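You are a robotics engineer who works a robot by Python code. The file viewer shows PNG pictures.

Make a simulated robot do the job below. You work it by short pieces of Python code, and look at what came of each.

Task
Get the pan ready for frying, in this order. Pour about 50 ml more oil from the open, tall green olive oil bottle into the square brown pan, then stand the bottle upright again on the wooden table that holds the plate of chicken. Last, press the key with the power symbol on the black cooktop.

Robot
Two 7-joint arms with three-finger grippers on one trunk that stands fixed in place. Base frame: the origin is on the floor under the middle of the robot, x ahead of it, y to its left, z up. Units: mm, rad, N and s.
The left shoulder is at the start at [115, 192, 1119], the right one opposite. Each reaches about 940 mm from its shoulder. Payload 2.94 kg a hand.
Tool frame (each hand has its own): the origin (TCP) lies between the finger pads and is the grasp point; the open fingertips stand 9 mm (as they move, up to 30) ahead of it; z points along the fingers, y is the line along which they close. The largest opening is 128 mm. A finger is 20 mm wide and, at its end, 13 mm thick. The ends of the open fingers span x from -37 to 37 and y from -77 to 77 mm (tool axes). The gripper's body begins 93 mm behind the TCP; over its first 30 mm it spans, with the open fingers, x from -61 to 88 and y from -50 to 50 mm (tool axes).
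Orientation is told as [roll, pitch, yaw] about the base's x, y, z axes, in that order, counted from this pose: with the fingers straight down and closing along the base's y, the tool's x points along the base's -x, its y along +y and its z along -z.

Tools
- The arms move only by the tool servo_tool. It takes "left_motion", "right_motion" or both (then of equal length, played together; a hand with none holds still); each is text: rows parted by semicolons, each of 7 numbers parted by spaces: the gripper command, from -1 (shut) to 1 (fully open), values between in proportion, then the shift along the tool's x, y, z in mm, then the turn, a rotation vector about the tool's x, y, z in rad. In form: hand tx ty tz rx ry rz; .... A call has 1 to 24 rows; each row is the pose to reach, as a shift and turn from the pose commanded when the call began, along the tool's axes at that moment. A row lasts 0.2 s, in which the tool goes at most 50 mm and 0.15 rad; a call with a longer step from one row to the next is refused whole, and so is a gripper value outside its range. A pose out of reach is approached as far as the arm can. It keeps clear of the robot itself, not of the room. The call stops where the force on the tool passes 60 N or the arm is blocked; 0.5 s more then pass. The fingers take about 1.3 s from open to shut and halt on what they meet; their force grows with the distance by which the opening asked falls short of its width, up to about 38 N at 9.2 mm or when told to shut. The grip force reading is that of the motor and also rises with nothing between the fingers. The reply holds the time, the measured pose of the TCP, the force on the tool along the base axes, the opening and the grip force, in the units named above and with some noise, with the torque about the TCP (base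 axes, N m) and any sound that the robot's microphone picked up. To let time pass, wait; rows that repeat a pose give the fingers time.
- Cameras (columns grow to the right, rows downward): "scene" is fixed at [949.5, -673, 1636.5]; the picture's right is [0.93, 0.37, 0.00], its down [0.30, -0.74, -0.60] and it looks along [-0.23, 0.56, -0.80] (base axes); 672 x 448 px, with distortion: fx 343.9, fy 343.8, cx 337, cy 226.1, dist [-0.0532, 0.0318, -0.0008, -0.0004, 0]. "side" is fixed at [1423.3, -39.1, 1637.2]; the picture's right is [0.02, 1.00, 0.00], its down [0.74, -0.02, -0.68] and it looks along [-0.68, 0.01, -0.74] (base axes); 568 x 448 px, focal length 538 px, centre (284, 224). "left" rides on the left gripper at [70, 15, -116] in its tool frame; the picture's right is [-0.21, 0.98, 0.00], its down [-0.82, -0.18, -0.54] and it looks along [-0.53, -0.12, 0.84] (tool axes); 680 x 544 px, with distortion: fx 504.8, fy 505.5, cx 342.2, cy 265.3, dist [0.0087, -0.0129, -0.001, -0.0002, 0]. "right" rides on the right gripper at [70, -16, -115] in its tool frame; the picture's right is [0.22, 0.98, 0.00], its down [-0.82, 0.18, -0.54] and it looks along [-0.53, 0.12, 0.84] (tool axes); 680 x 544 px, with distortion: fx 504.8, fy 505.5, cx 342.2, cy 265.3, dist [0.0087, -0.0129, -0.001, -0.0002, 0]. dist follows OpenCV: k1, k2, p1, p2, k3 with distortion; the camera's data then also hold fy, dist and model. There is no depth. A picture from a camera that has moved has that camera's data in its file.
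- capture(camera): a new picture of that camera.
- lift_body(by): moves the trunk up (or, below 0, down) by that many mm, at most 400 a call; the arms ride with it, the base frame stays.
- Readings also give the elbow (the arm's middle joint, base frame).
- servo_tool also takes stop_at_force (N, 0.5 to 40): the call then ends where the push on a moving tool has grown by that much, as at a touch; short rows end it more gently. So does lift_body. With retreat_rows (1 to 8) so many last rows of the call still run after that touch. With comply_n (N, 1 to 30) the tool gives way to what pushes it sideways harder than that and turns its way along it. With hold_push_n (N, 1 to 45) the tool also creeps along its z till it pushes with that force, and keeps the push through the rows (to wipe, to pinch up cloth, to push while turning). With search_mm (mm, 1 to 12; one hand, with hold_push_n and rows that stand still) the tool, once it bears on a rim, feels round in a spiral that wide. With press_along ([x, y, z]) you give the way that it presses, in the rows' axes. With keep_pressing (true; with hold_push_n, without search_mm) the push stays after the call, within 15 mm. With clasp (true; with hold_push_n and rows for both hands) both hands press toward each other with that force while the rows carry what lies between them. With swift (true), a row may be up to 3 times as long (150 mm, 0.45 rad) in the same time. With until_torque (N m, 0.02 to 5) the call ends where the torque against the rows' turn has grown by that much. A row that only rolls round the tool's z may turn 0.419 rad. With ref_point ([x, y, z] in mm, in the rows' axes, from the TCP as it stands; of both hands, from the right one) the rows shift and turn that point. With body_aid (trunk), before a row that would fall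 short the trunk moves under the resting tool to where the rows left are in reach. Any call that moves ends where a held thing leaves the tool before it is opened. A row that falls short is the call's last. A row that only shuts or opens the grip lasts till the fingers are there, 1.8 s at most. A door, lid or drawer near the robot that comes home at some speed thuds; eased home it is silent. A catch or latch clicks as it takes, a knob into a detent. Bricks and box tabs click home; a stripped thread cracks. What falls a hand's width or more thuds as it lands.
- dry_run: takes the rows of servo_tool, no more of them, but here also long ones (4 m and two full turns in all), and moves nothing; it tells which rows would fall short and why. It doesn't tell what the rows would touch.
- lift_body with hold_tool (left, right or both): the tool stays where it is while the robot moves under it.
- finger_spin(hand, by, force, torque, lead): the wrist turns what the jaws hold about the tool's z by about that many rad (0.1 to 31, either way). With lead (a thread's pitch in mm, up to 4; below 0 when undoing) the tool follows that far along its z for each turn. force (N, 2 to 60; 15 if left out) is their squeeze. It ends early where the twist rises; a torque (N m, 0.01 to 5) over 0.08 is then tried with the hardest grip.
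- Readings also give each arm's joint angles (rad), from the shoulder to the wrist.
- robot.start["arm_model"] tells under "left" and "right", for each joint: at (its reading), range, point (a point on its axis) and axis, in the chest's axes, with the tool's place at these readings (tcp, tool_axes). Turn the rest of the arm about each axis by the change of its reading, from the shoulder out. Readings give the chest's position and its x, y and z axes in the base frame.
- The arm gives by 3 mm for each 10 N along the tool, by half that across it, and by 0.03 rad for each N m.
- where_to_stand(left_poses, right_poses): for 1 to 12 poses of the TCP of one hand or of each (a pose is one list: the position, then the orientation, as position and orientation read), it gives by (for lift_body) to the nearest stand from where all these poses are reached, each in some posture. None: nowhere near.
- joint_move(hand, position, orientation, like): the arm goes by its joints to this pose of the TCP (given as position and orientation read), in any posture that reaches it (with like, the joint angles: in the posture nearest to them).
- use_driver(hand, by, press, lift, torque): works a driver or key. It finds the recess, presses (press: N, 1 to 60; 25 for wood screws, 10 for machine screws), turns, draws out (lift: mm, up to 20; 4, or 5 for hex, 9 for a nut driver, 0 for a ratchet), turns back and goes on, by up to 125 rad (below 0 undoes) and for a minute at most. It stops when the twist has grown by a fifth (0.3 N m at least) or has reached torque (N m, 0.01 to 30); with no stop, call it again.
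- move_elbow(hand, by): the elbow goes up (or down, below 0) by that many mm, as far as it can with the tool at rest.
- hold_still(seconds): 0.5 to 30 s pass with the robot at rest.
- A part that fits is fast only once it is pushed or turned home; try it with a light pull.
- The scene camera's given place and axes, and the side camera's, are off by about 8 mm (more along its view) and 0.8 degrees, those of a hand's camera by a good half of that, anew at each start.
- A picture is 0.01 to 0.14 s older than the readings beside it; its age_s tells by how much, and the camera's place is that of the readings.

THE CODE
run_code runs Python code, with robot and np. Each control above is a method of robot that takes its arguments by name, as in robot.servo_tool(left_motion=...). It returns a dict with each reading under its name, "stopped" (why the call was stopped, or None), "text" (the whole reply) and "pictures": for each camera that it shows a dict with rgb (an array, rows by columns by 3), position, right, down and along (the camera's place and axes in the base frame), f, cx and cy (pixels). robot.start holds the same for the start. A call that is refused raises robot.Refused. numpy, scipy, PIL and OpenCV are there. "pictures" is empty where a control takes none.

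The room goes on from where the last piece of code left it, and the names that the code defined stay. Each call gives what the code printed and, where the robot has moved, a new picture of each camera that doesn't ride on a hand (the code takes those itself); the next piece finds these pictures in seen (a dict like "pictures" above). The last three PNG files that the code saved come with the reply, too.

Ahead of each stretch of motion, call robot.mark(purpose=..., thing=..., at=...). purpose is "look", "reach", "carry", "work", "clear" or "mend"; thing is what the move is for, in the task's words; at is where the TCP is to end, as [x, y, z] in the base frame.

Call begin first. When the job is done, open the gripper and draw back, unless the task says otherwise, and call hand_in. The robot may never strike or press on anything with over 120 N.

Request:
begin()

```text
The code runs in /workdir/runs/start0.
time_s: 0.0
left_position: [503.3, 257.6, 1051.3]
left_orientation: [0.001, 0.0, -0.002]
left_wrist_force: [-0.4, -0.8, -0.7]
left_wrist_torque: [0.02, 0.0, -0.03]
left_grip_width: 127.9
left_gripper_force: 0.0
left_joint angles: [1.593, 1.457, -0.452, 2.009, 1.81, -2.011, 1.007]
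left_elbow: [316.3, 495.2, 1141.6]
right_position: [524.6, -172.2, 1145.3]
right_orientation: [0.0, 0.001, -0.002]
right_wrist_force: [0.1, 0.5, 0.9]
right_wrist_torque: [-0.03, -0.02, 0.02]
right_grip_width: 127.9
right_gripper_force: 0.0
right_joint angles: [2.201, 1.323, -0.927, 1.824, -1.18, 2.011, -2.004]
right_elbow: [371.5, -431.0, 1231.6]
trunk travel left (down, up): [-329.0, 219.0]
chest position: [68.9, 0.4, 1124.1]
chest axes: [[0.8374, -0.0002, -0.5466], [0.0002, 1.0, 0.0], [0.5466, -0.0001, 0.8374]]
at 0 s; pictures: scene, side
```

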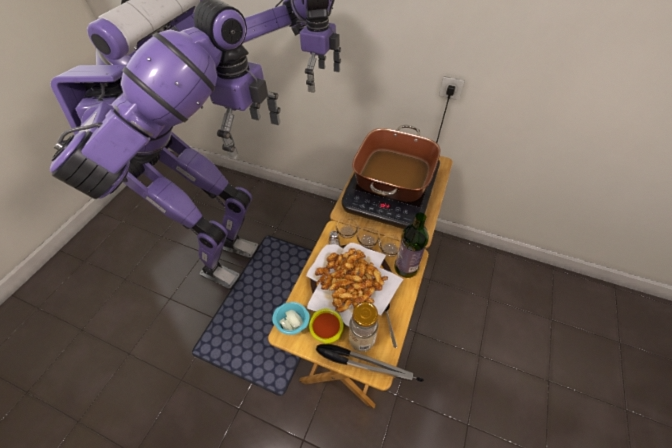

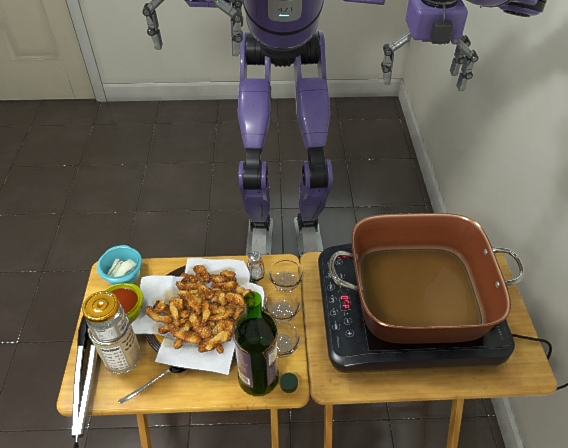

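```python
from PIL import Image
import cv2, json
print(robot.start.keys())
print(robot.start['arm_model'])
P={}
for c in ['scene','side','left','right']:
    r=robot.capture(camera=c)
    P[c]=r['pictures'][c]
    print(c,{k:v for k,v in P[c].items() if k!='rgb'})
def crop(p,box,s,name):
    im=Image.fromarray(p['rgb'] if isinstance(p,dict) else p).crop(box)
    im=im.resize((int(im.width*s),int(im.height*s)),Image.BICUBIC); im.save(name)
crop(P['scene'],(260,110,480,410),4,'a.png')
crop(P['side'],(200,190,568,430),4,'b.png')
Image.fromarray(np.hstack([P['left']['rgb'],P['right']['rgb']])).save('c.png')
```

```text
dict_keys(['stopped', 'text', 'time_s', 'left_position', 'left_orientation', 'left_wrist_force', 'left_wrist_torque', 'left_grip_width', 'left_gripper_force', 'left_joint angles', 'left_elbow', 'right_position', 'right_orientation', 'right_wrist_force', 'right_wrist_torque', 'right_grip_width', 'right_gripper_force', 'right_joint angles', 'right_elbow', 'trunk travel left (down, up)', 'chest position', 'chest axes', 'pictures', 'arm_model'])
{'left': {'at': [1.59366, 1.45683, -0.45187, 2.00835, 1.81026, -2.0101, 1.00636], 'range': [[-1.15192, 2.96706], [-0.40143, 2.56563], [-2.56563, 2.56563], [0.03491, 2.51327], [-2.86234, 2.86234], [-2.00713, 2.00713], [-3.00197, 3.00197]], 'point': [[20.0, 125.6, 0.0], [41.6, 192.1, 21.1], [85.5, 287.3, 51.6], [199.8, 495.8, 148.3], [234.8, 432.5, 233.7], [274.3, 257.8, 375.6], [304.4, 257.8, 329.5]], 'axis': [[0.0, -0.9553, -0.2955], [-0.0229, -0.2954, 0.9551], [-0.4021, -0.8719, -0.2793], [0.8334, -0.2222, -0.506], [-0.173, 0.7647, -0.6208], [-0.7076, -0.5349, -0.4617], [-0.5465, 0.0001, 0.8374]], 'slides': [False, False, False, False, False, False, False], 'tcp': [404.4, 257.8, 176.3], 'tool_axes': [[-0.8374, 0.0, -0.5465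], [0.0, 1.0, -0.0001], [0.5465, -0.0001, -0.8374]]}, 'right': {'at': [2.20138, 1.32313, -0.92712, 1.82422, -1.17984, 2.00992, -2.00381], 'range': [[-1.15192, 2.96706], [-0.40143, 2.56563], [-2.56563, 2.56563], [0.03491, 2.51327], [-2.86234, 2.86234], [-2.00713, 2.00713], [-3.00197, 3.00197]], 'point': [[20.0, -125.6, 0.0], [37.4, -188.5, 32.7], [83.4, -267.6, 92.3], [196.7, -431.7, 254.0], [220.2, -360.2, 336.9], [239.8, -172.6, 466.0], [269.9, -172.6, 419.9]], 'axis': [[0.0, -0.9553, 0.2955], [0.5897, -0.2387, -0.7716], [0.4206, -0.7249, 0.5456], [-0.8855, -0.197, 0.4209], [0.0858, 0.8208, 0.5647], [-0.7597, 0.4206, -0.4959], [0.5469, 0.0008, -0.8372]], 'slides': [False, False, False, False, False, False, False], 'tcp': [370.0, -172.4, 266.7], 'tool_axes': [[-0.8372, 0.0012, -0.5469], [0.0006, 1.0, 0.0013], [0.5469, 0.0008, -0.8372]]}}
scene {'position': array([ 949.5, -673. , 1636.5]), 'right': array([0.9271, 0.3747, 0.    ]), 'down': array([ 0.299 , -0.7397, -0.6029]), 'along': array([-0.2259,  0.5589, -0.7978]), 'f': 343.9, 'cx': 337.0, 'cy': 226.1, 'fy': 343.8, 'dist': array([-0.0532,  0.0318, -0.0008, -0.0004,  0.    ]), 'model': 'radial', 'age_s': 0.068}
side {'position': array([1423.3,  -39.1, 1637.2]), 'right': array([0.0221, 0.9998, 0.    ]), 'down': array([ 0.7356, -0.0162, -0.6772]), 'along': array([-0.677 ,  0.0149, -0.7358]), 'f': 537.8, 'cx': 284.0, 'cy': 224.0, 'age_s': 0.082}
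left {'position': array([ 432.9,  271.1, 1166. ]), 'right': array([ 2.156e-01,  9.765e-01, -3.000e-04]), 'down': array([ 0.8217, -0.1812,  0.5403]), 'along': array([ 0.5276, -0.1167, -0.8415]), 'f': 504.8, 'cx': 342.2, 'cy': 265.3, 'fy': 505.5, 'dist': array([ 0.0087, -0.0129, -0.001 , -0.0002,  0.    ]), 'model': 'radial', 'age_s': 0.032}
right {'position': array([ 451.8, -187.5, 1260.6]), 'right': array([-2.150e-01,  9.766e-01, -3.000e-04]), 'down': array([0.8212, 0.1809, 0.5411]), 'along': array([ 0.5285,  0.116 , -0.841 ]), 'f': 504.8, 'cx': 342.2, 'cy': 265.3, 'fy': 505.5, 'dist': array([ 0.0087, -0.0129, -0.001 , -0.0002,  0.    ]), 'model': 'radial', 'age_s': 0.032}
at 0 s; pictures: a.png, b.png, c.png
```

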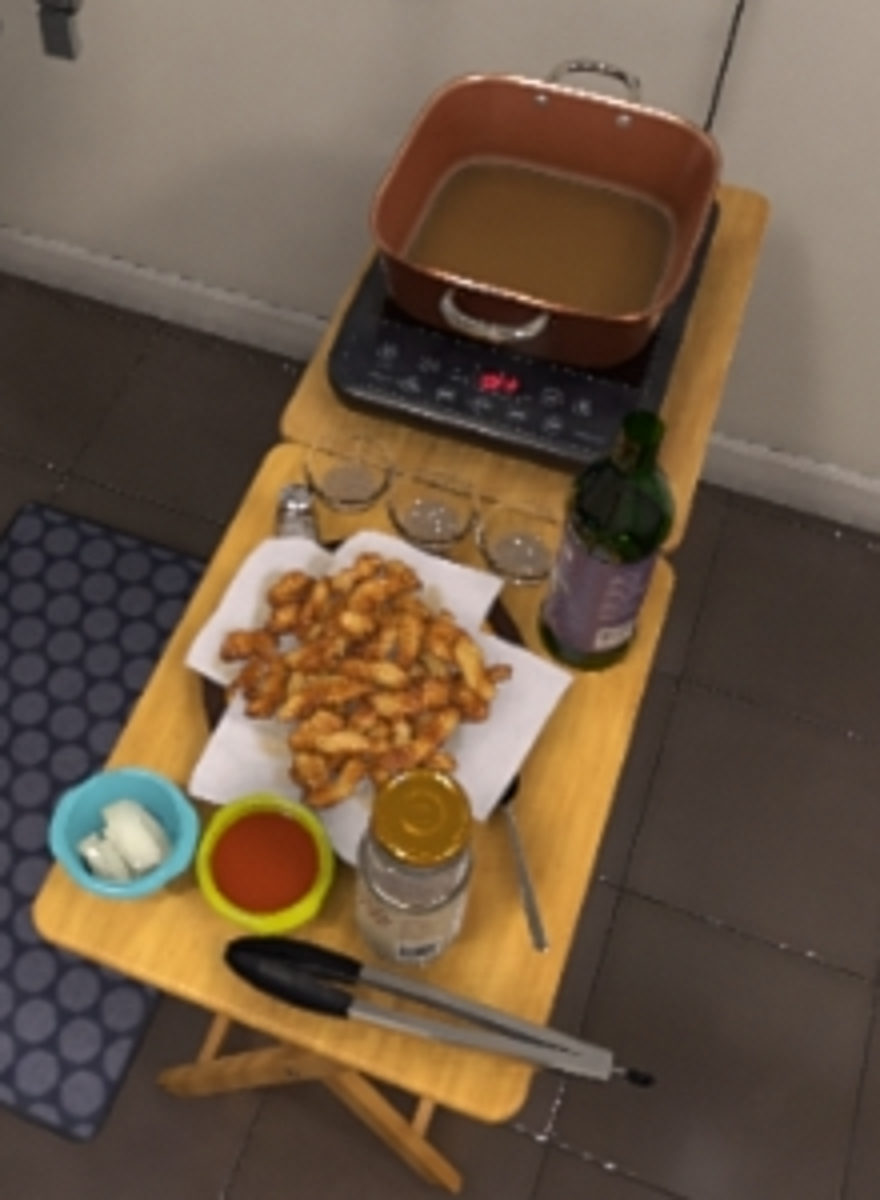

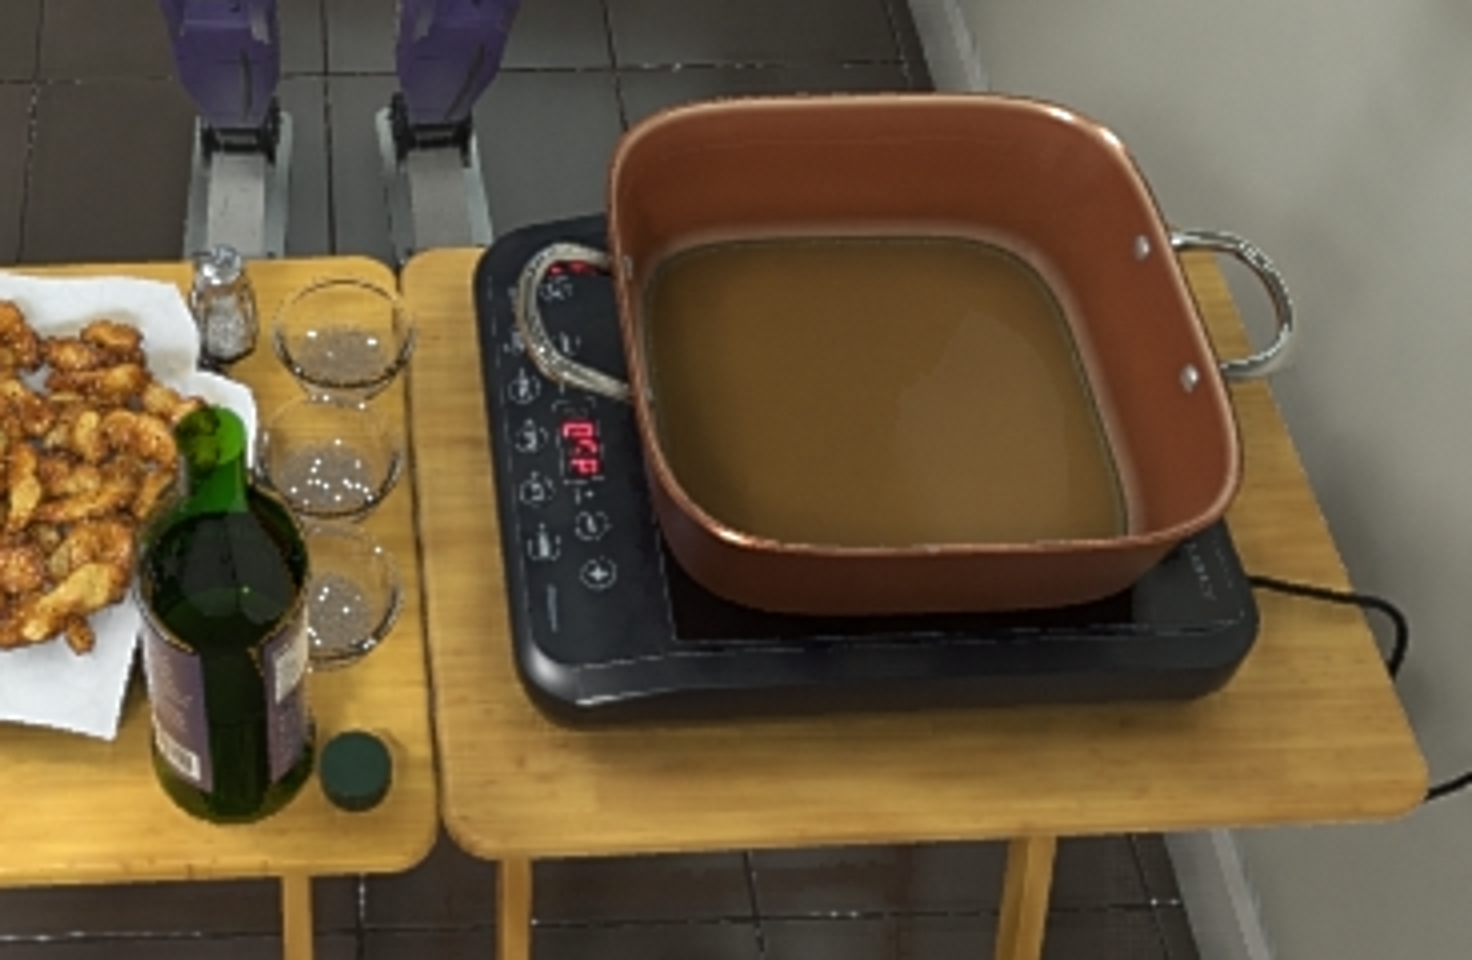

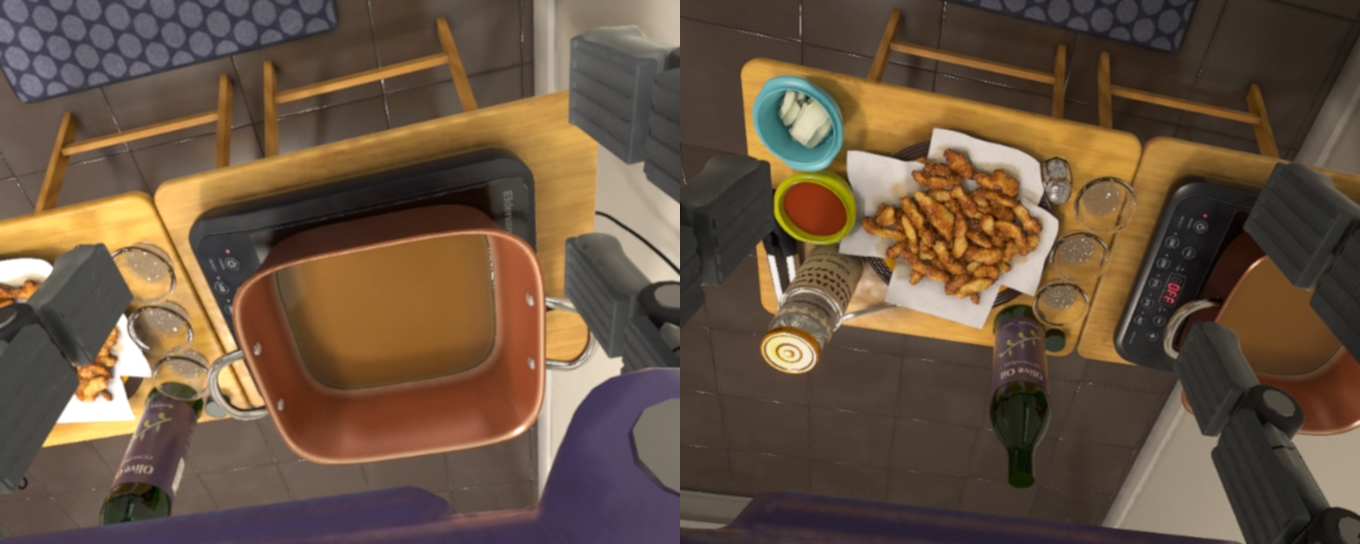

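```python
crop(P['right'],(420,170,580,380),6,'a.png')
crop(P['right'],(280,280,420,500),5,'b.png')
crop(P['left'],(170,190,310,340),7,'c.png')
```

```text
at 0 s; pictures: a.png, b.png, c.png
```

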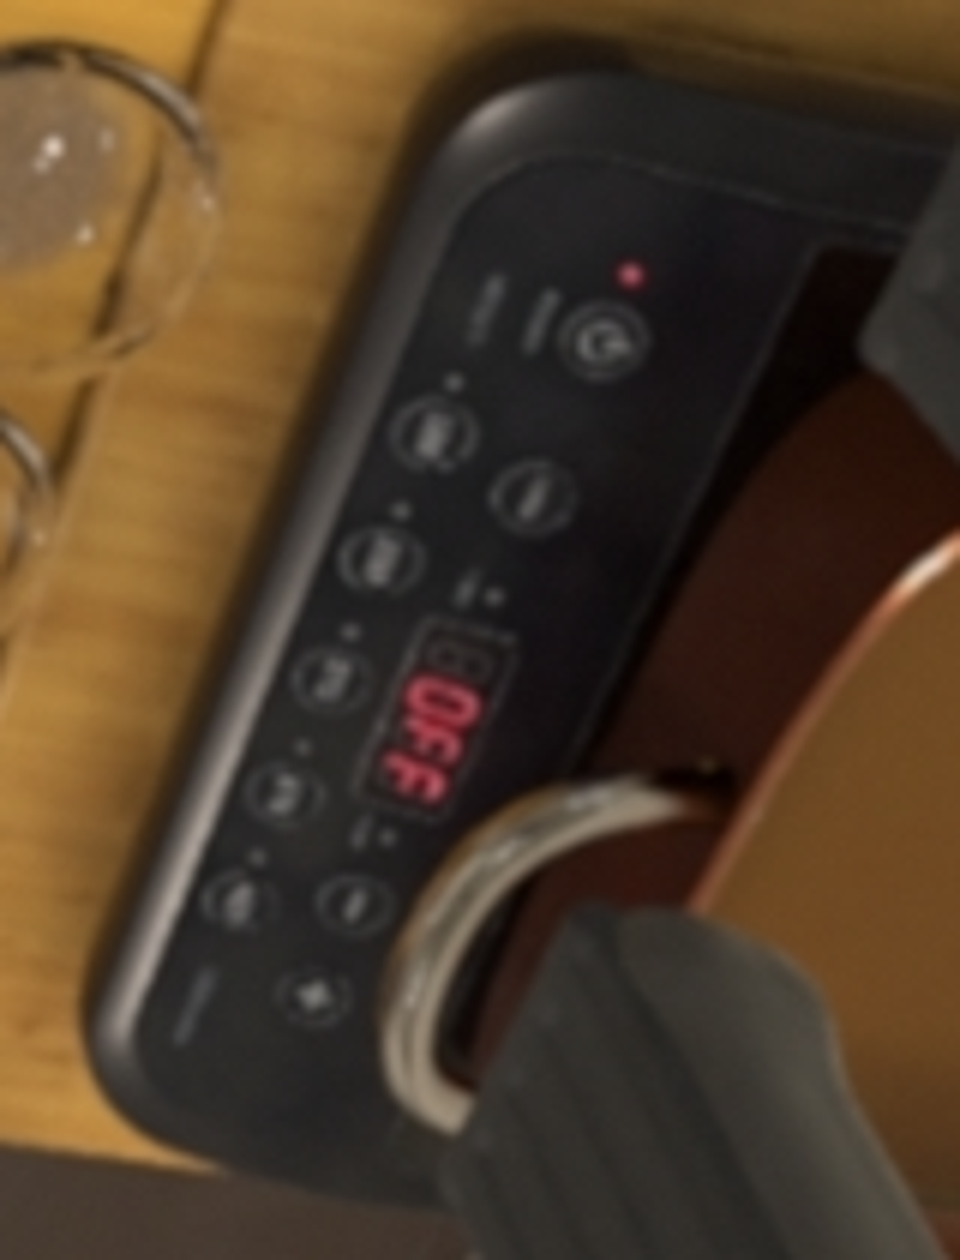

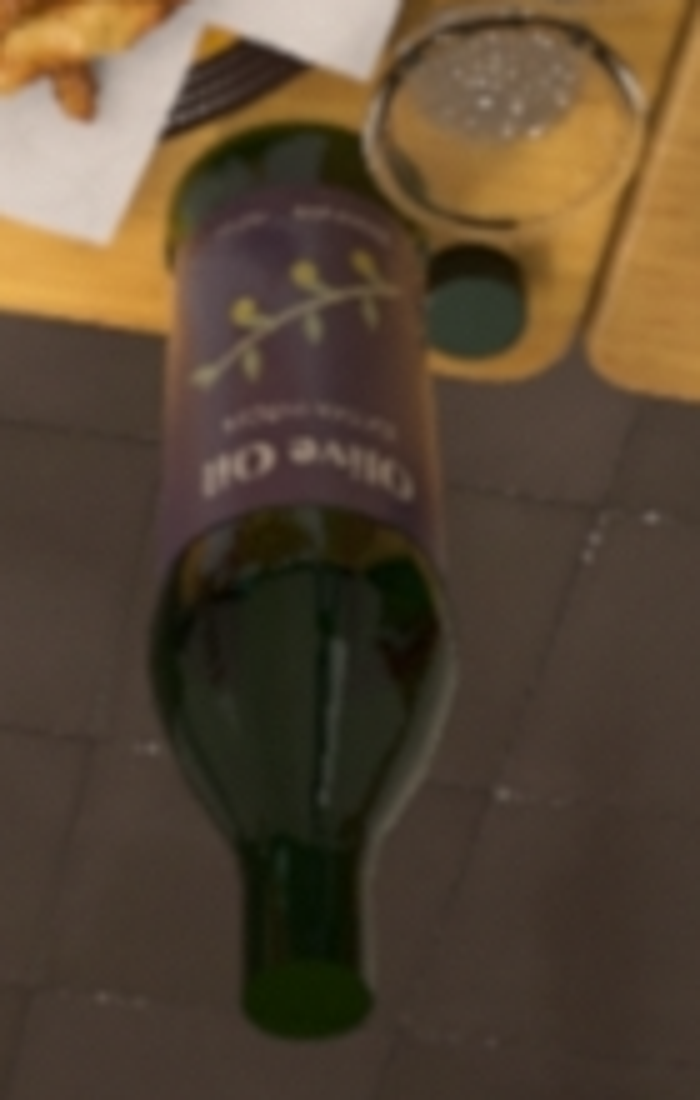

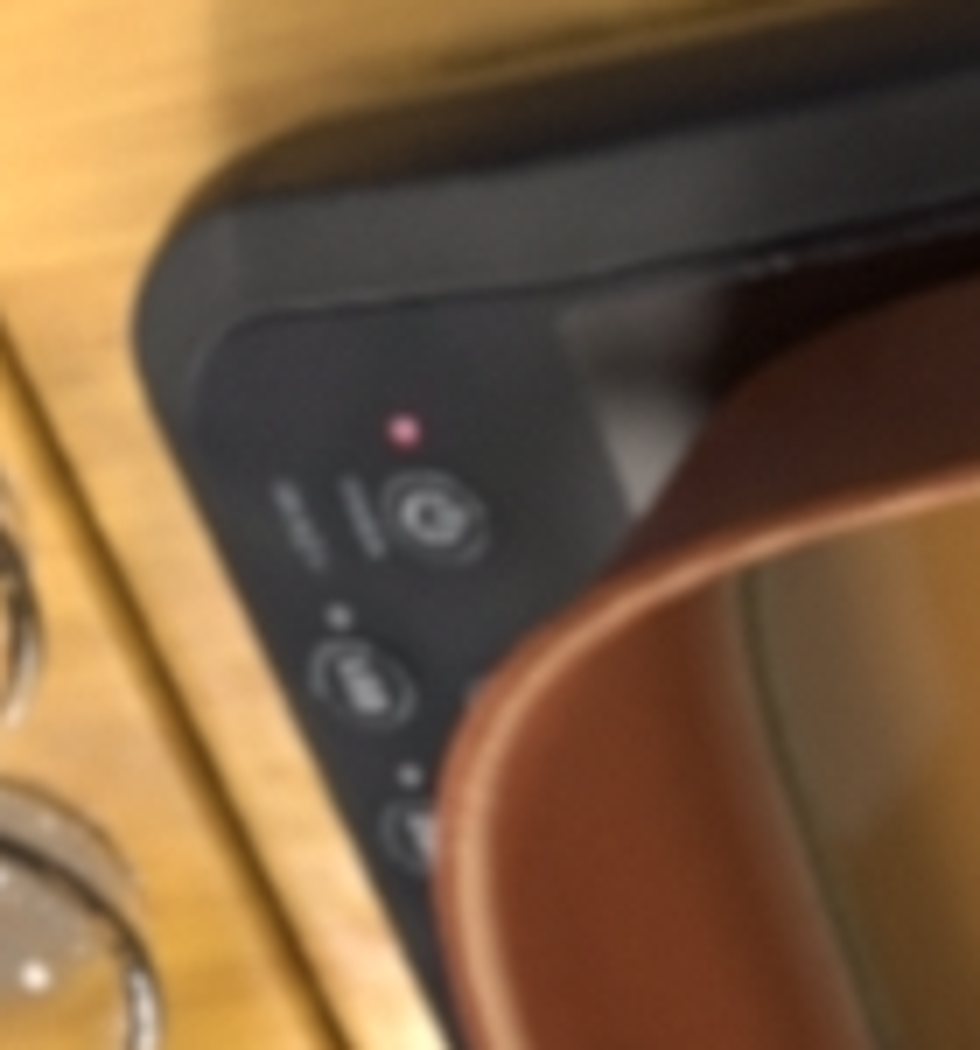

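```python
from scipy.spatial.transform import Rotation as Rot
from scipy.optimize import least_squares
np.set_printoptions(precision=2,suppress=True,linewidth=160)
def KD(p):
    return np.array([[p['f'],0,p['cx']],[0,p.get('fy',p['f']),p['cy']],[0,0,1.]]), np.array(p.get('dist',np.zeros(5)),float)
def camR(p):
    M=np.array([p['right'],p['down'],p['along']],float).T
    u,s,vt=np.linalg.svd(M); return u@vt
def ray(p,uv):
    K,D=KD(p); x=cv2.undistortPoints(np.array([[uv]],float),K,D)[0,0]
    d=camR(p)@np.array([x[0],x[1],1]); return np.array(p['position'],float),d/np.linalg.norm(d)
def proj(p,X):
    K,D=KD(p); X=np.atleast_2d(np.array(X,float))
    Xc=(X-p['position'])@camR(p)
    return cv2.projectPoints(Xc,np.zeros(3),np.zeros(3),K,D)[0][:,0,:]
def tri(obs):
    A=np.zeros((3,3));b=np.zeros(3);rs=[ray(p,uv) for p,uv in obs]
    for o,d in rs:
        M=np.eye(3)-np.outer(d,d);A+=M;b+=M@o
    X=np.linalg.solve(A,b)
    return X,np.array([np.linalg.norm(np.cross(X-o,d)) for o,d in rs])
def onz(p,uv,z):
    o,d=ray(p,uv); return o+d*(z-o[2])/d[2]
def c2(x0,y0,s): return lambda X,Y:(x0+X/s,y0+Y/s)
sc=c2(260,110,4); sd=c2(200,190,4); ra=c2(420,170,6); rb=c2(280,280,5); lc=c2(170,190,7)
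OBS={
'power':dict(right=ra(603,340),left=lc(432,518),scene=sc(386,351)),
'led':dict(right=ra(630,273),left=lc(404,430)),
'k1':dict(right=ra(433,434),left=lc(361,684)),
'plus':dict(right=ra(314,996),side=sd(598,573),scene=sc(583,407)),
'minus':dict(right=ra(354,904),side=sd(591,524),scene=sc(551,397)),
'off':dict(right=ra(430,740),side=sd(582,449),scene=sc(498,383)),
'top':dict(right=rb(308,1000),side=sd(211,432),scene=sc(644,426)),
'cap':dict(right=rb(474,318),side=sd(356,764)),
'rivet1':dict(left=(530,299),side=sd(1142,246),scene=sc(542,99)),
'rivet2':dict(left=(531,362),side=sd(1189,376),scene=sc(624,121)),
'jar':dict(right=(110,351),side=(101.5,305),scene=sc(423,815)),
'napk':dict(right=rb(107,243),side=sd(113,739),scene=sc(573,677),left=(135,420)),
}
for k,o in OBS.items():
    print(k,*tri([(P[c],uv) for c,uv in o.items()]))
crop(P['left'],(200,180,620,480),3,'a.png')
crop(P['right'],(50,40,480,400),3,'b.png')
crop(P['side'],(40,230,330,448),4,'c.png')
```

```text
power [697.54  98.29 715.56] [ 9.12  9.14 17.22]
led [679.69  92.07 705.99] [1.49 1.49]
k1 [725.27  68.17 702.97] [1.74 1.74]
plus [878.06 100.94 721.77] [12.61  4.28 13.9 ]
minus [849.83 100.52 721.97] [12.92  3.81 14.1 ]
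off [803.01 100.98 719.63] [12.31  3.24 13.4 ]
top [936.75 -77.15 932.18] [9.24 3.51 9.78]
cap [947.96 -23.07 674.9 ] [4.15 4.15]
rivet1 [746.12 383.27 804.06] [12.83  5.19 16.  ]
rivet2 [826.49 383.27 802.77] [12.62  5.5  15.45]
jar [ 883.6  -347.99  846.86] [9.67 1.52 9.71]
napk [ 937.95 -135.86  684.92] [ 7.39  1.51 16.77 10.9 ]
at 0 s; pictures: a.png, b.png, c.png
```

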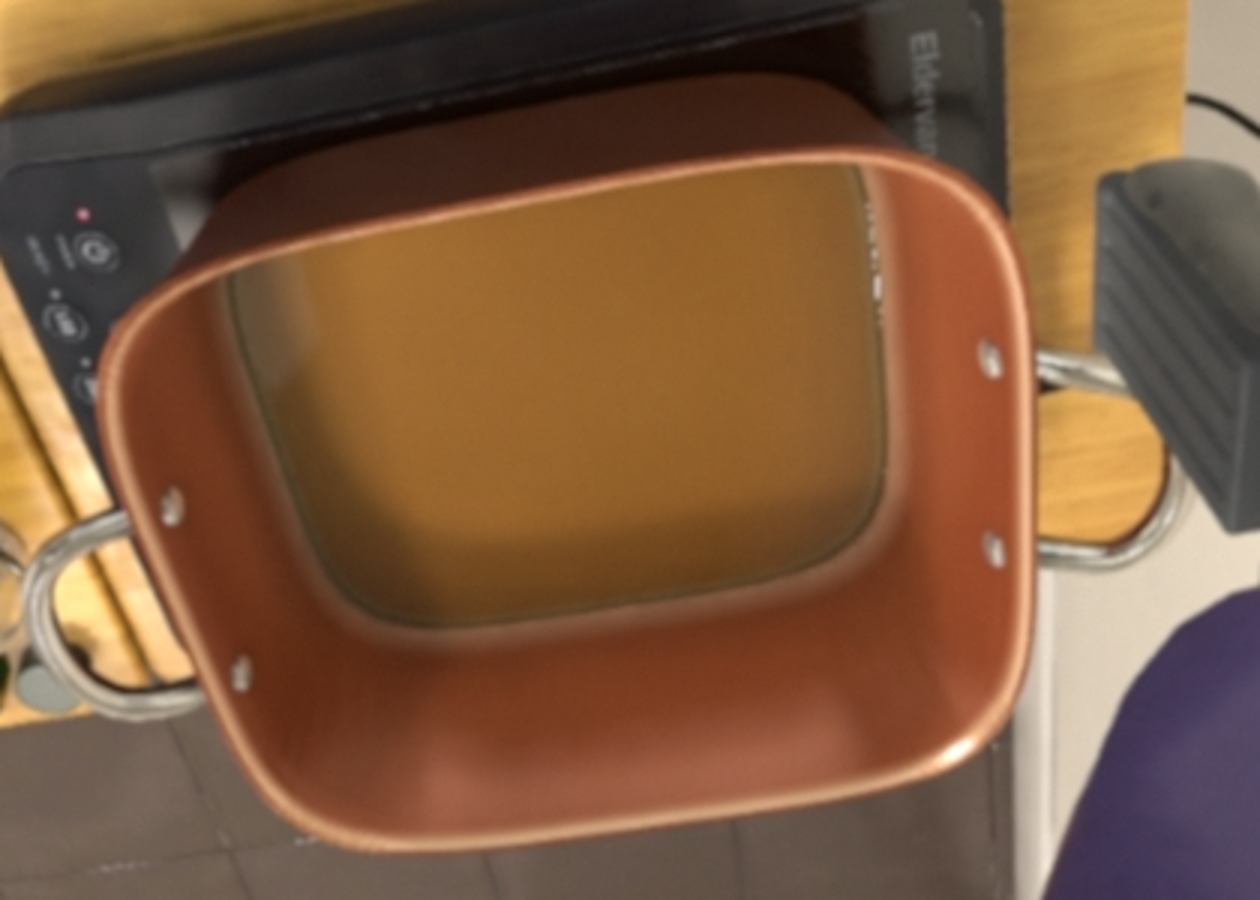

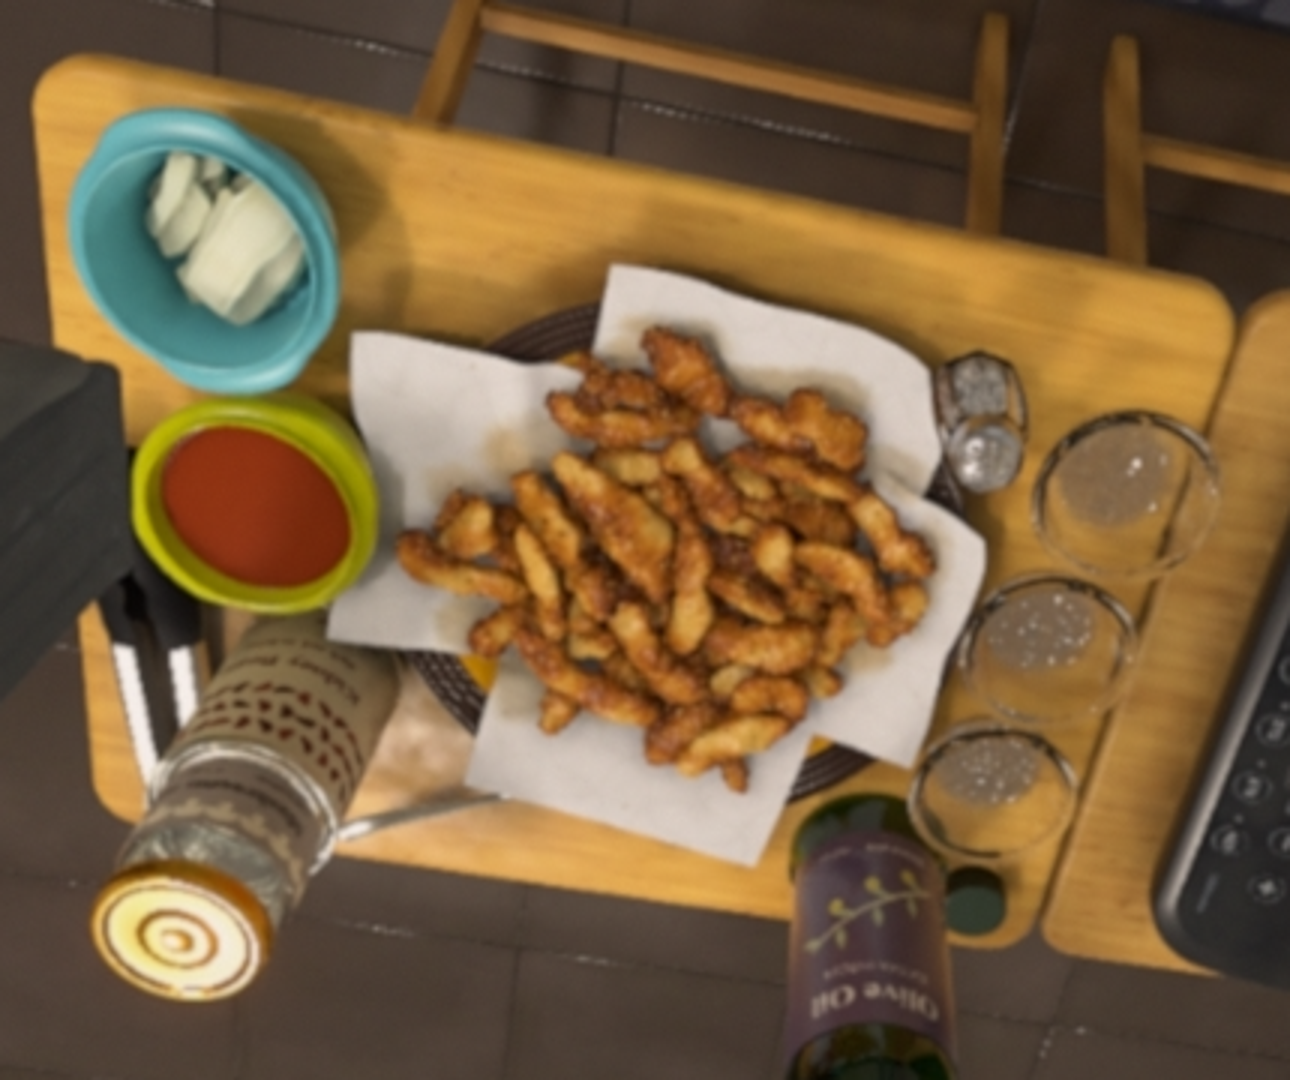

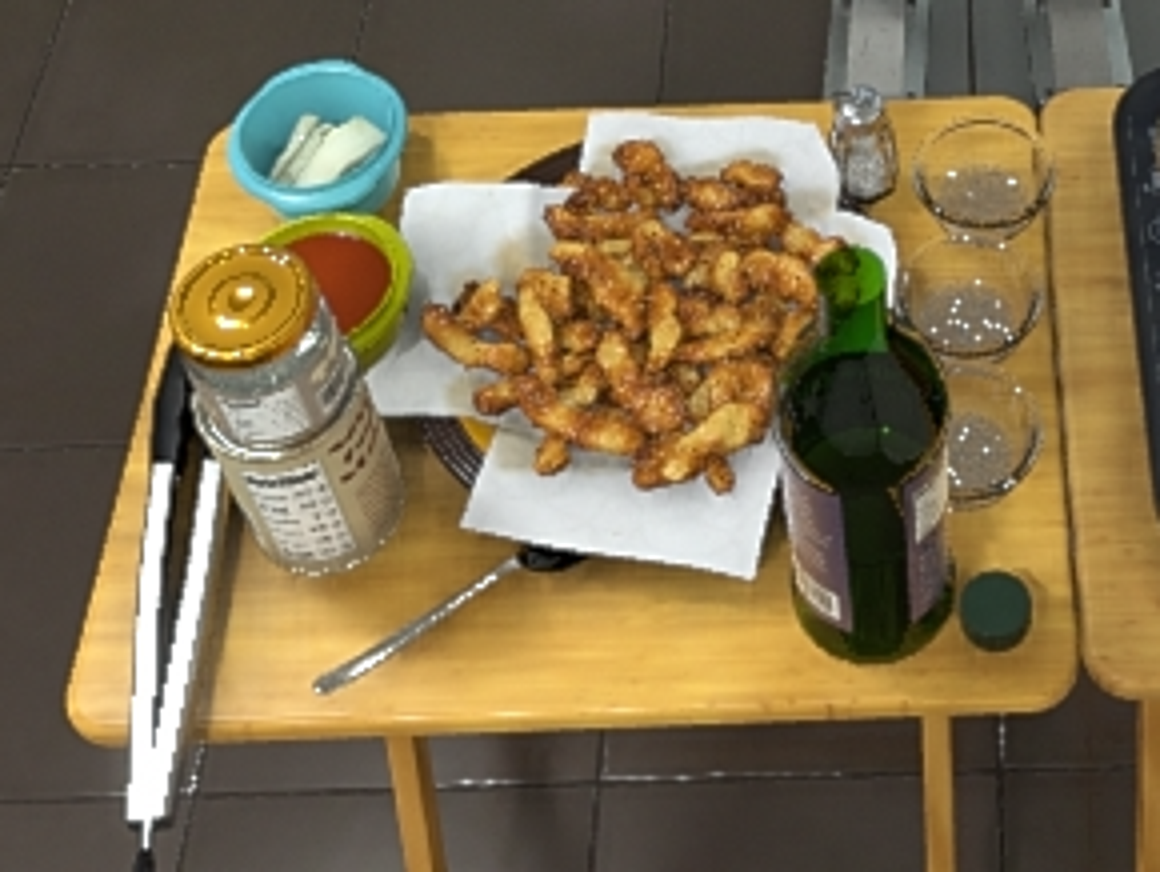

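```python
la=c2(200,180,3); r3=c2(50,40,3); s4=c2(40,230,4)
OBS.update({
'rivet1':dict(left=la(990,358),side=sd(1142,246),scene=sc(542,99)),
'rivet2':dict(left=la(994,549),side=sd(1189,376),scene=sc(624,121)),
'rivet3':dict(left=la(172,507),side=sd(628,265)),
'rivet4':dict(left=la(241,673),side=sd(648,395)),
'jar':dict(right=r3(177,940),side=s4(243,295),scene=sc(423,815)),
'napk':dict(right=r3(754,865),side=s4(753,578),scene=sc(573,677),left=(135,420)),
'napk2':dict(right=r3(466,783),side=s4(461,526),scene=sc(482,821)),
'napk3':dict(right=r3(352,333),side=s4(408,188),scene=sc(189,794)),
'napk4':dict(right=r3(612,264),side=s4(591,113),scene=sc(187,662)),
'napk5':dict(right=r3(910,768),scene=sc(503,580)),
'napk6':dict(right=r3(327,638),side=s4(380,415)),
'cap':dict(right=rb(474,318),side=sd(356,764),left=la(45,686)),
'salt':dict(right=r3(985,462),side=s4(858,99),scene=sc(296,497)),
'k3':dict(right=ra(332,680),side=sd(531,437),scene=sc(481,404)),
'k4':dict(right=ra(285,795),side=sd(537,489),scene=sc(516,414)),
'k5':dict(right=ra(240,901),side=sd(544,542),scene=sc(552,424)),
'k2':dict(right=ra(381,560),side=sd(524,388),scene=sc(445,394)),
})
cams=['scene','side','left','right']; names=list(OBS)
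def adj(p,d):
    q=dict(p); R=camR(p); R2=R@Rot.from_rotvec(d[3:]).as_matrix()
    q['position']=np.array(p['position'])+R@d[:3]; q['right'],q['down'],q['along']=R2.T
    return q
SIG={'scene':[5,5,8,.008,.008,.008],'side':[5,5,8,.008,.008,.008],'left':[2.7,2.7,4,.0045,.0045,.0045],'right':[2.7,2.7,4,.0045,.0045,.0045]}
X0=np.array([tri([(P[c],uv) for c,uv in OBS[k].items()])[0] for k in names])
def res(v):
    out=[];Q={c:adj(P[c],v[6*i:6*i+6]) for i,c in enumerate(cams)}
    X=v[24:].reshape(-1,3)
    for k,x in zip(names,X):
        for c,uv in OBS[k].items(): out+=list((proj(Q[c],x)[0]-uv)/0.5)
    for i,c in enumerate(cams): out+=list(v[6*i:6*i+6]/SIG[c])
    return np.array(out)
s=least_squares(res,np.r_[np.zeros(24),X0.ravel()],loss='soft_l1',f_scale=2,x_scale='jac')
DC={c:s.x[6*i:6*i+6] for i,c in enumerate(cams)}
Q={c:adj(P[c],DC[c]) for c in cams}
for c in cams: print(c,DC[c][:3],np.degrees(DC[c][3:]))
PT=dict(zip(names,s.x[24:].reshape(-1,3)))
for k in names: print(k,PT[k],[round(float(np.linalg.norm(proj(Q[c],PT[k])[0]-uv)),1) for c,uv in OBS[k].items()])
```

```text
scene [-4.58 -0.54 -5.37] [-0.61 -0.77  0.15]
side [-0.67  1.59  0.74] [-0.08 -0.1   0.34]
left [-0.17  0.36  1.14] [-0.24  0.22 -0.3 ]
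right [1.11 0.43 0.47] [0.1  0.27 0.41]
power [693.69  94.76 713.39] [0.2, 0.2, 0.5]
led [679.21  95.02 711.13] [0.1, 0.1]
k1 [724.72  71.37 707.51] [0.0, 0.0]
plus [872.17  97.69 713.26] [0.1, 0.0, 0.1]
minus [843.96  97.21 713.24] [0.1, 0.1, 0.3]
off [797.34  97.95 711.28] [0.1, 0.3, 0.5]
top [930.87 -80.71 925.74] [0.1, 0.1, 0.2]
cap [947.87 -23.68 671.89] [0.8, 0.4, 1.0]
rivet1 [740.52 380.53 795.05] [0.0, 0.1, 0.2]
rivet2 [821.44 380.8  795.01] [0.2, 0.2, 0.4]
jar [ 878.41 -353.39  842.85] [0.3, 0.3, 0.6]
napk [ 936.01 -139.15  680.1 ] [0.2, 0.2, 0.1, 0.2]
rivet3 [745.61 119.34 795.88] [0.0, 0.1]
rivet4 [825.58 119.8  796.02] [0.0, 0.1]
napk2 [ 908.22 -280.69  687.57] [0.3, 0.6, 0.5]
napk3 [ 699.32 -339.9   682.9 ] [0.1, 0.2, 0.1]
napk4 [ 650.1  -243.01  684.32] [0.2, 0.4, 0.7]
napk5 [858.41 -77.85 685.33] [0.0, 0.0]
napk6 [ 842.87 -345.18  684.34] [0.8, 6.5]
salt [681.17 -90.19 728.31] [0.0, 0.3, 0.6]
k3 [788.19  72.21 708.61] [0.1, 0.1, 0.1]
k4 [820.15  72.58 709.1 ] [0.0, 0.1, 0.0]
k5 [851.58  73.05 709.12] [0.2, 0.2, 0.2]
k2 [756.3   71.57 708.17] [0.0, 0.1, 0.2]
at 0 s; pictures: none, as the robot has not moved
```

```python
for z in [640,650,660]:
    print(z,'near edge',onz(Q['right'],r3(700,176),z),onz(Q['side'],s4(600,104),z),'far',onz(Q['right'],r3(700,908),z),onz(Q['side'],s4(700,712),z), onz(Q['scene'],sc(606,840),z))
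for z in [805,810,815,820]:
    print(z,'rim near',onz(Q['left'],la(560,192),z),onz(Q['side'],sd(860,99),z),'far',onz(Q['left'],la(690,820),z),onz(Q['side'],sd(950,548),z))
    print('   rim R',onz(Q['left'],la(165,590),z),onz(Q['side'],sd(628,330),z),'L',onz(Q['left'],la(1028,450),z),onz(Q['side'],sd(1195,310),z))
def overlay(p,pts,box,s,name=None):
    im=np.array(Image.fromarray(p['rgb']).crop(box).resize((int((box[2]-box[0])*s),int((box[3]-box[1])*s)),Image.BICUBIC))
    for pl in pts:
        uv=(proj(p,pl)-box[:2])*s
        for u in uv: cv2.circle(im,(int(u[0]),int(u[1])),1,(0,255,255),-1)
    if name: Image.fromarray(im).save(name)
    return im
def circ(c,r,n=50):
    a=np.linspace(0,2*np.pi,n); return np.array(c)+r*np.c_[np.cos(a),np.sin(a),0*a]
bx,by=930.9,-80.7
prof=[(655,37),(680,37),(790,37),(830,37),(890,14),(926,14)]
pts=[circ([bx,by,z],r) for z,r in prof]
overlay(Q['right'],pts,(280,280,420,500),5,'a.png')
overlay(Q['side'],pts,(210,280,320,410),8,'b.png')
overlay(Q['scene'],pts,(380,200,450,290),11,'c.png')
```

```text
640 near edge [ 622.22 -217.13  640.  ] [ 607.2  -248.68  640.  ] far [1004.55 -159.3   640.  ] [ 984.17 -166.01  640.  ] [ 996.67 -240.39  640.  ]
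650 near edge [ 619.48 -216.63  650.  ] [ 615.41 -246.58  650.  ] far [ 995.64 -159.74  650.  ] [ 988.58 -164.74  650.  ] [ 996.17 -244.75  650.  ]
660 near edge [ 616.74 -216.13  660.  ] [ 623.61 -244.49  660.  ] far [ 986.74 -160.17  660.  ] [ 993.   -163.47  660.  ] [ 995.67 -249.12  660.  ]
805 rim near [649.23 262.31 805.  ] [643.52 254.19 805.  ] far [927.82 265.65 805.  ] [918.78 241.89 805.  ]
   rim R [772.49 109.86 805.  ] [793.35 113.03 805.  ] L [770.78 388.65 805.  ] [789.29 389.97 805.  ]
810 rim near [646.24 262.42 810.  ] [648.22 252.42 810.  ] far [920.96 265.72 810.  ] [921.82 240.2  810.  ]
   rim R [767.79 112.1  810.  ] [797.15 112.11 810.  ] L [766.11 387.02 810.  ] [793.11 387.38 810.  ]
815 rim near [643.25 262.54 815.  ] [652.92 250.65 815.  ] far [914.11 265.79 815.  ] [924.87 238.5  815.  ]
   rim R [763.08 114.33 815.  ] [800.95 111.19 815.  ] L [761.43 385.38 815.  ] [796.93 384.8  815.  ]
820 rim near [640.26 262.66 820.  ] [657.62 248.88 820.  ] far [907.25 265.86 820.  ] [927.91 236.8  820.  ]
   rim R [758.38 116.56 820.  ] [804.74 110.27 820.  ] L [756.75 383.74 820.  ] [800.75 382.21 820.  ]
at 0 s; pictures: a.png, b.png, c.png
```

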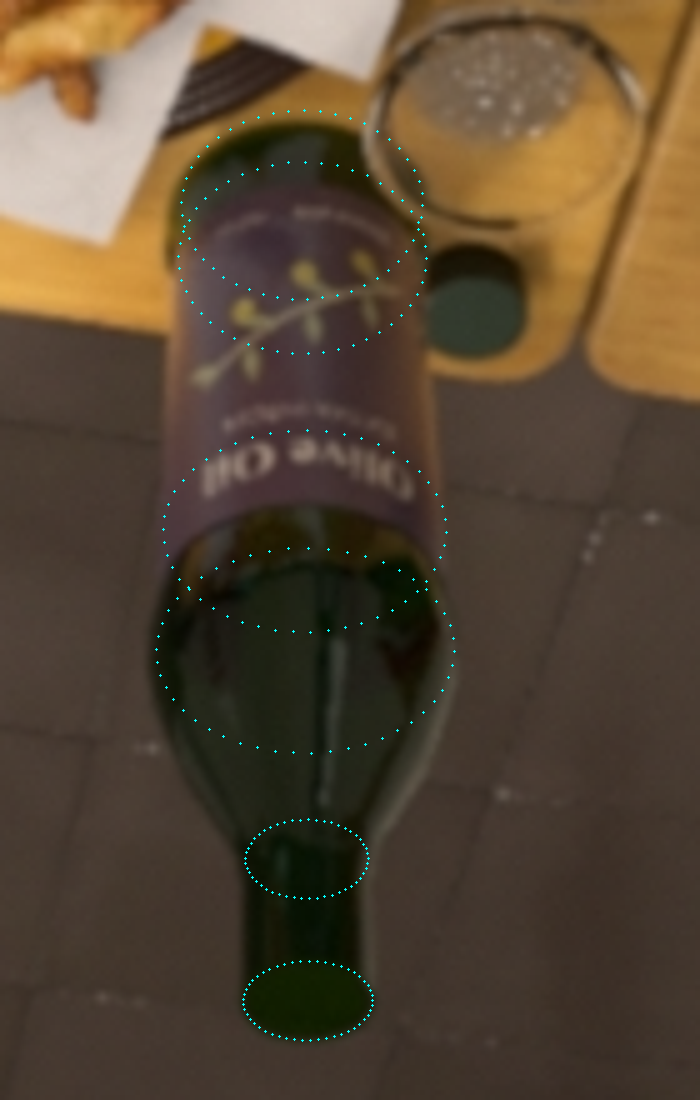

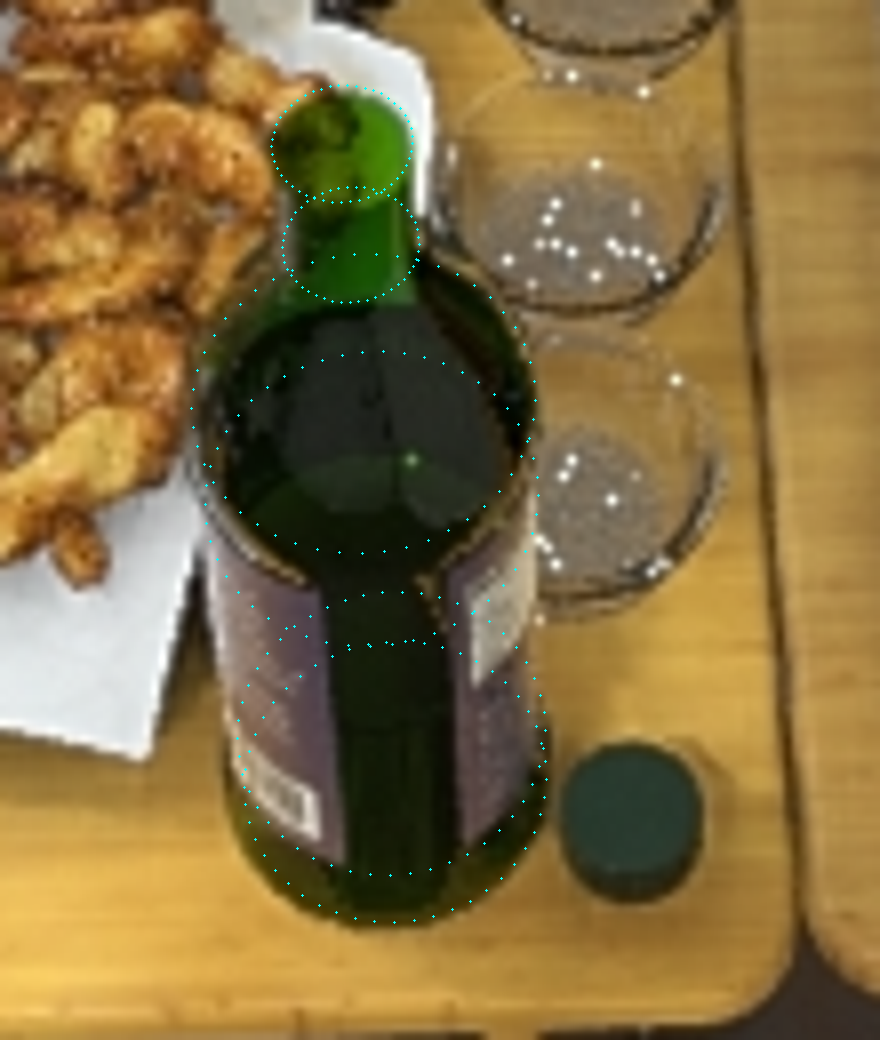

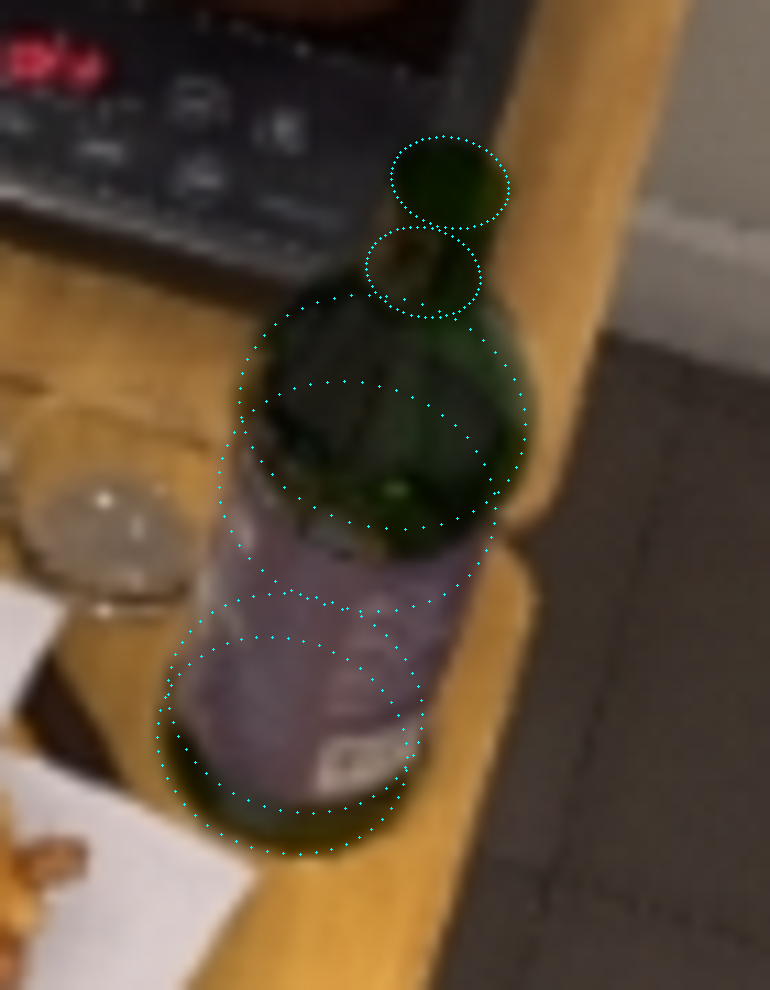

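```python
r=robot.capture(camera='right'); print(r['text'], r.keys())
for t in [0.5,0.5,1,1,2,2]:
    r=robot.hold_still(seconds=t); print(t,r['time_s'],r['right_wrist_force'],r['right_wrist_torque'],r['left_wrist_force'],r['left_wrist_torque'])
print(r['text'])
```

```text
taken dict_keys(['stopped', 'text', 'taken', 'pictures'])
0.5 0.5 [0.1, 1.3, -0.6] [0.0, 0.0, -0.01] [0.0, 0.5, -0.2] [0.0, 0.0, 0.01]
0.5 1.0 [-0.4, 0.8, -0.2] [0.03, -0.01, 0.04] [0.6, 0.0, 0.4] [0.04, 0.0, 0.02]
1 2.0 [0.7, 0.0, -0.5] [0.01, -0.05, 0.0] [-0.1, 0.2, 0.2] [-0.02, 0.02, 0.02]
1 3.0 [-0.7, 0.3, 0.4] [-0.04, -0.03, -0.01] [-0.5, -0.1, -0.4] [-0.01, -0.03, -0.02]
2 5.0 [0.5, 0.2, -0.1] [0.03, -0.02, -0.03] [0.0, 0.1, 0.2] [0.0, 0.0, 0.0]
2 7.0 [-0.5, 0.0, -0.4] [0.03, -0.02, 0.04] [-0.3, 0.4, -0.2] [-0.02, 0.02, -0.01]
time_s: 7.0
left_position: [503.2, 257.7, 1051.3]
left_orientation: [0.001, 0.0, -0.002]
left_wrist_force: [-0.3, 0.4, -0.2]
left_mean force: [0.04, -0.05, 0.03]
left_wrist_torque: [-0.02, 0.02, -0.01]
left_grip_width: 127.9
left_gripper_force: 0.1
left_joint angles: [1.593, 1.457, -0.452, 2.009, 1.81, -2.011, 1.007]
left_elbow: [316.3, 495.2, 1141.6]
right_position: [524.6, -172.1, 1145.3]
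right_orientation: [0.0, 0.001, -0.002]
right_wrist_force: [-0.5, 0.0, -0.4]
right_mean force: [-0.1, -0.12, -0.09]
right_wrist_torque: [0.03, -0.02, 0.04]
right_grip_width: 127.9
right_gripper_force: 0.0
right_joint angles: [2.201, 1.323, -0.927, 1.824, -1.18, 2.011, -2.004]
right_elbow: [371.5, -431.0, 1231.6]
trunk travel left (down, up): [-329.0, 219.0]
chest position: [69.0, 0.4, 1124.1]
chest axes: [[0.8374, 0.0, -0.5466], [0.0, 1.0, 0.0], [0.5466, 0.0, 0.8374]]
at 7 s; pictures: scene, side
```

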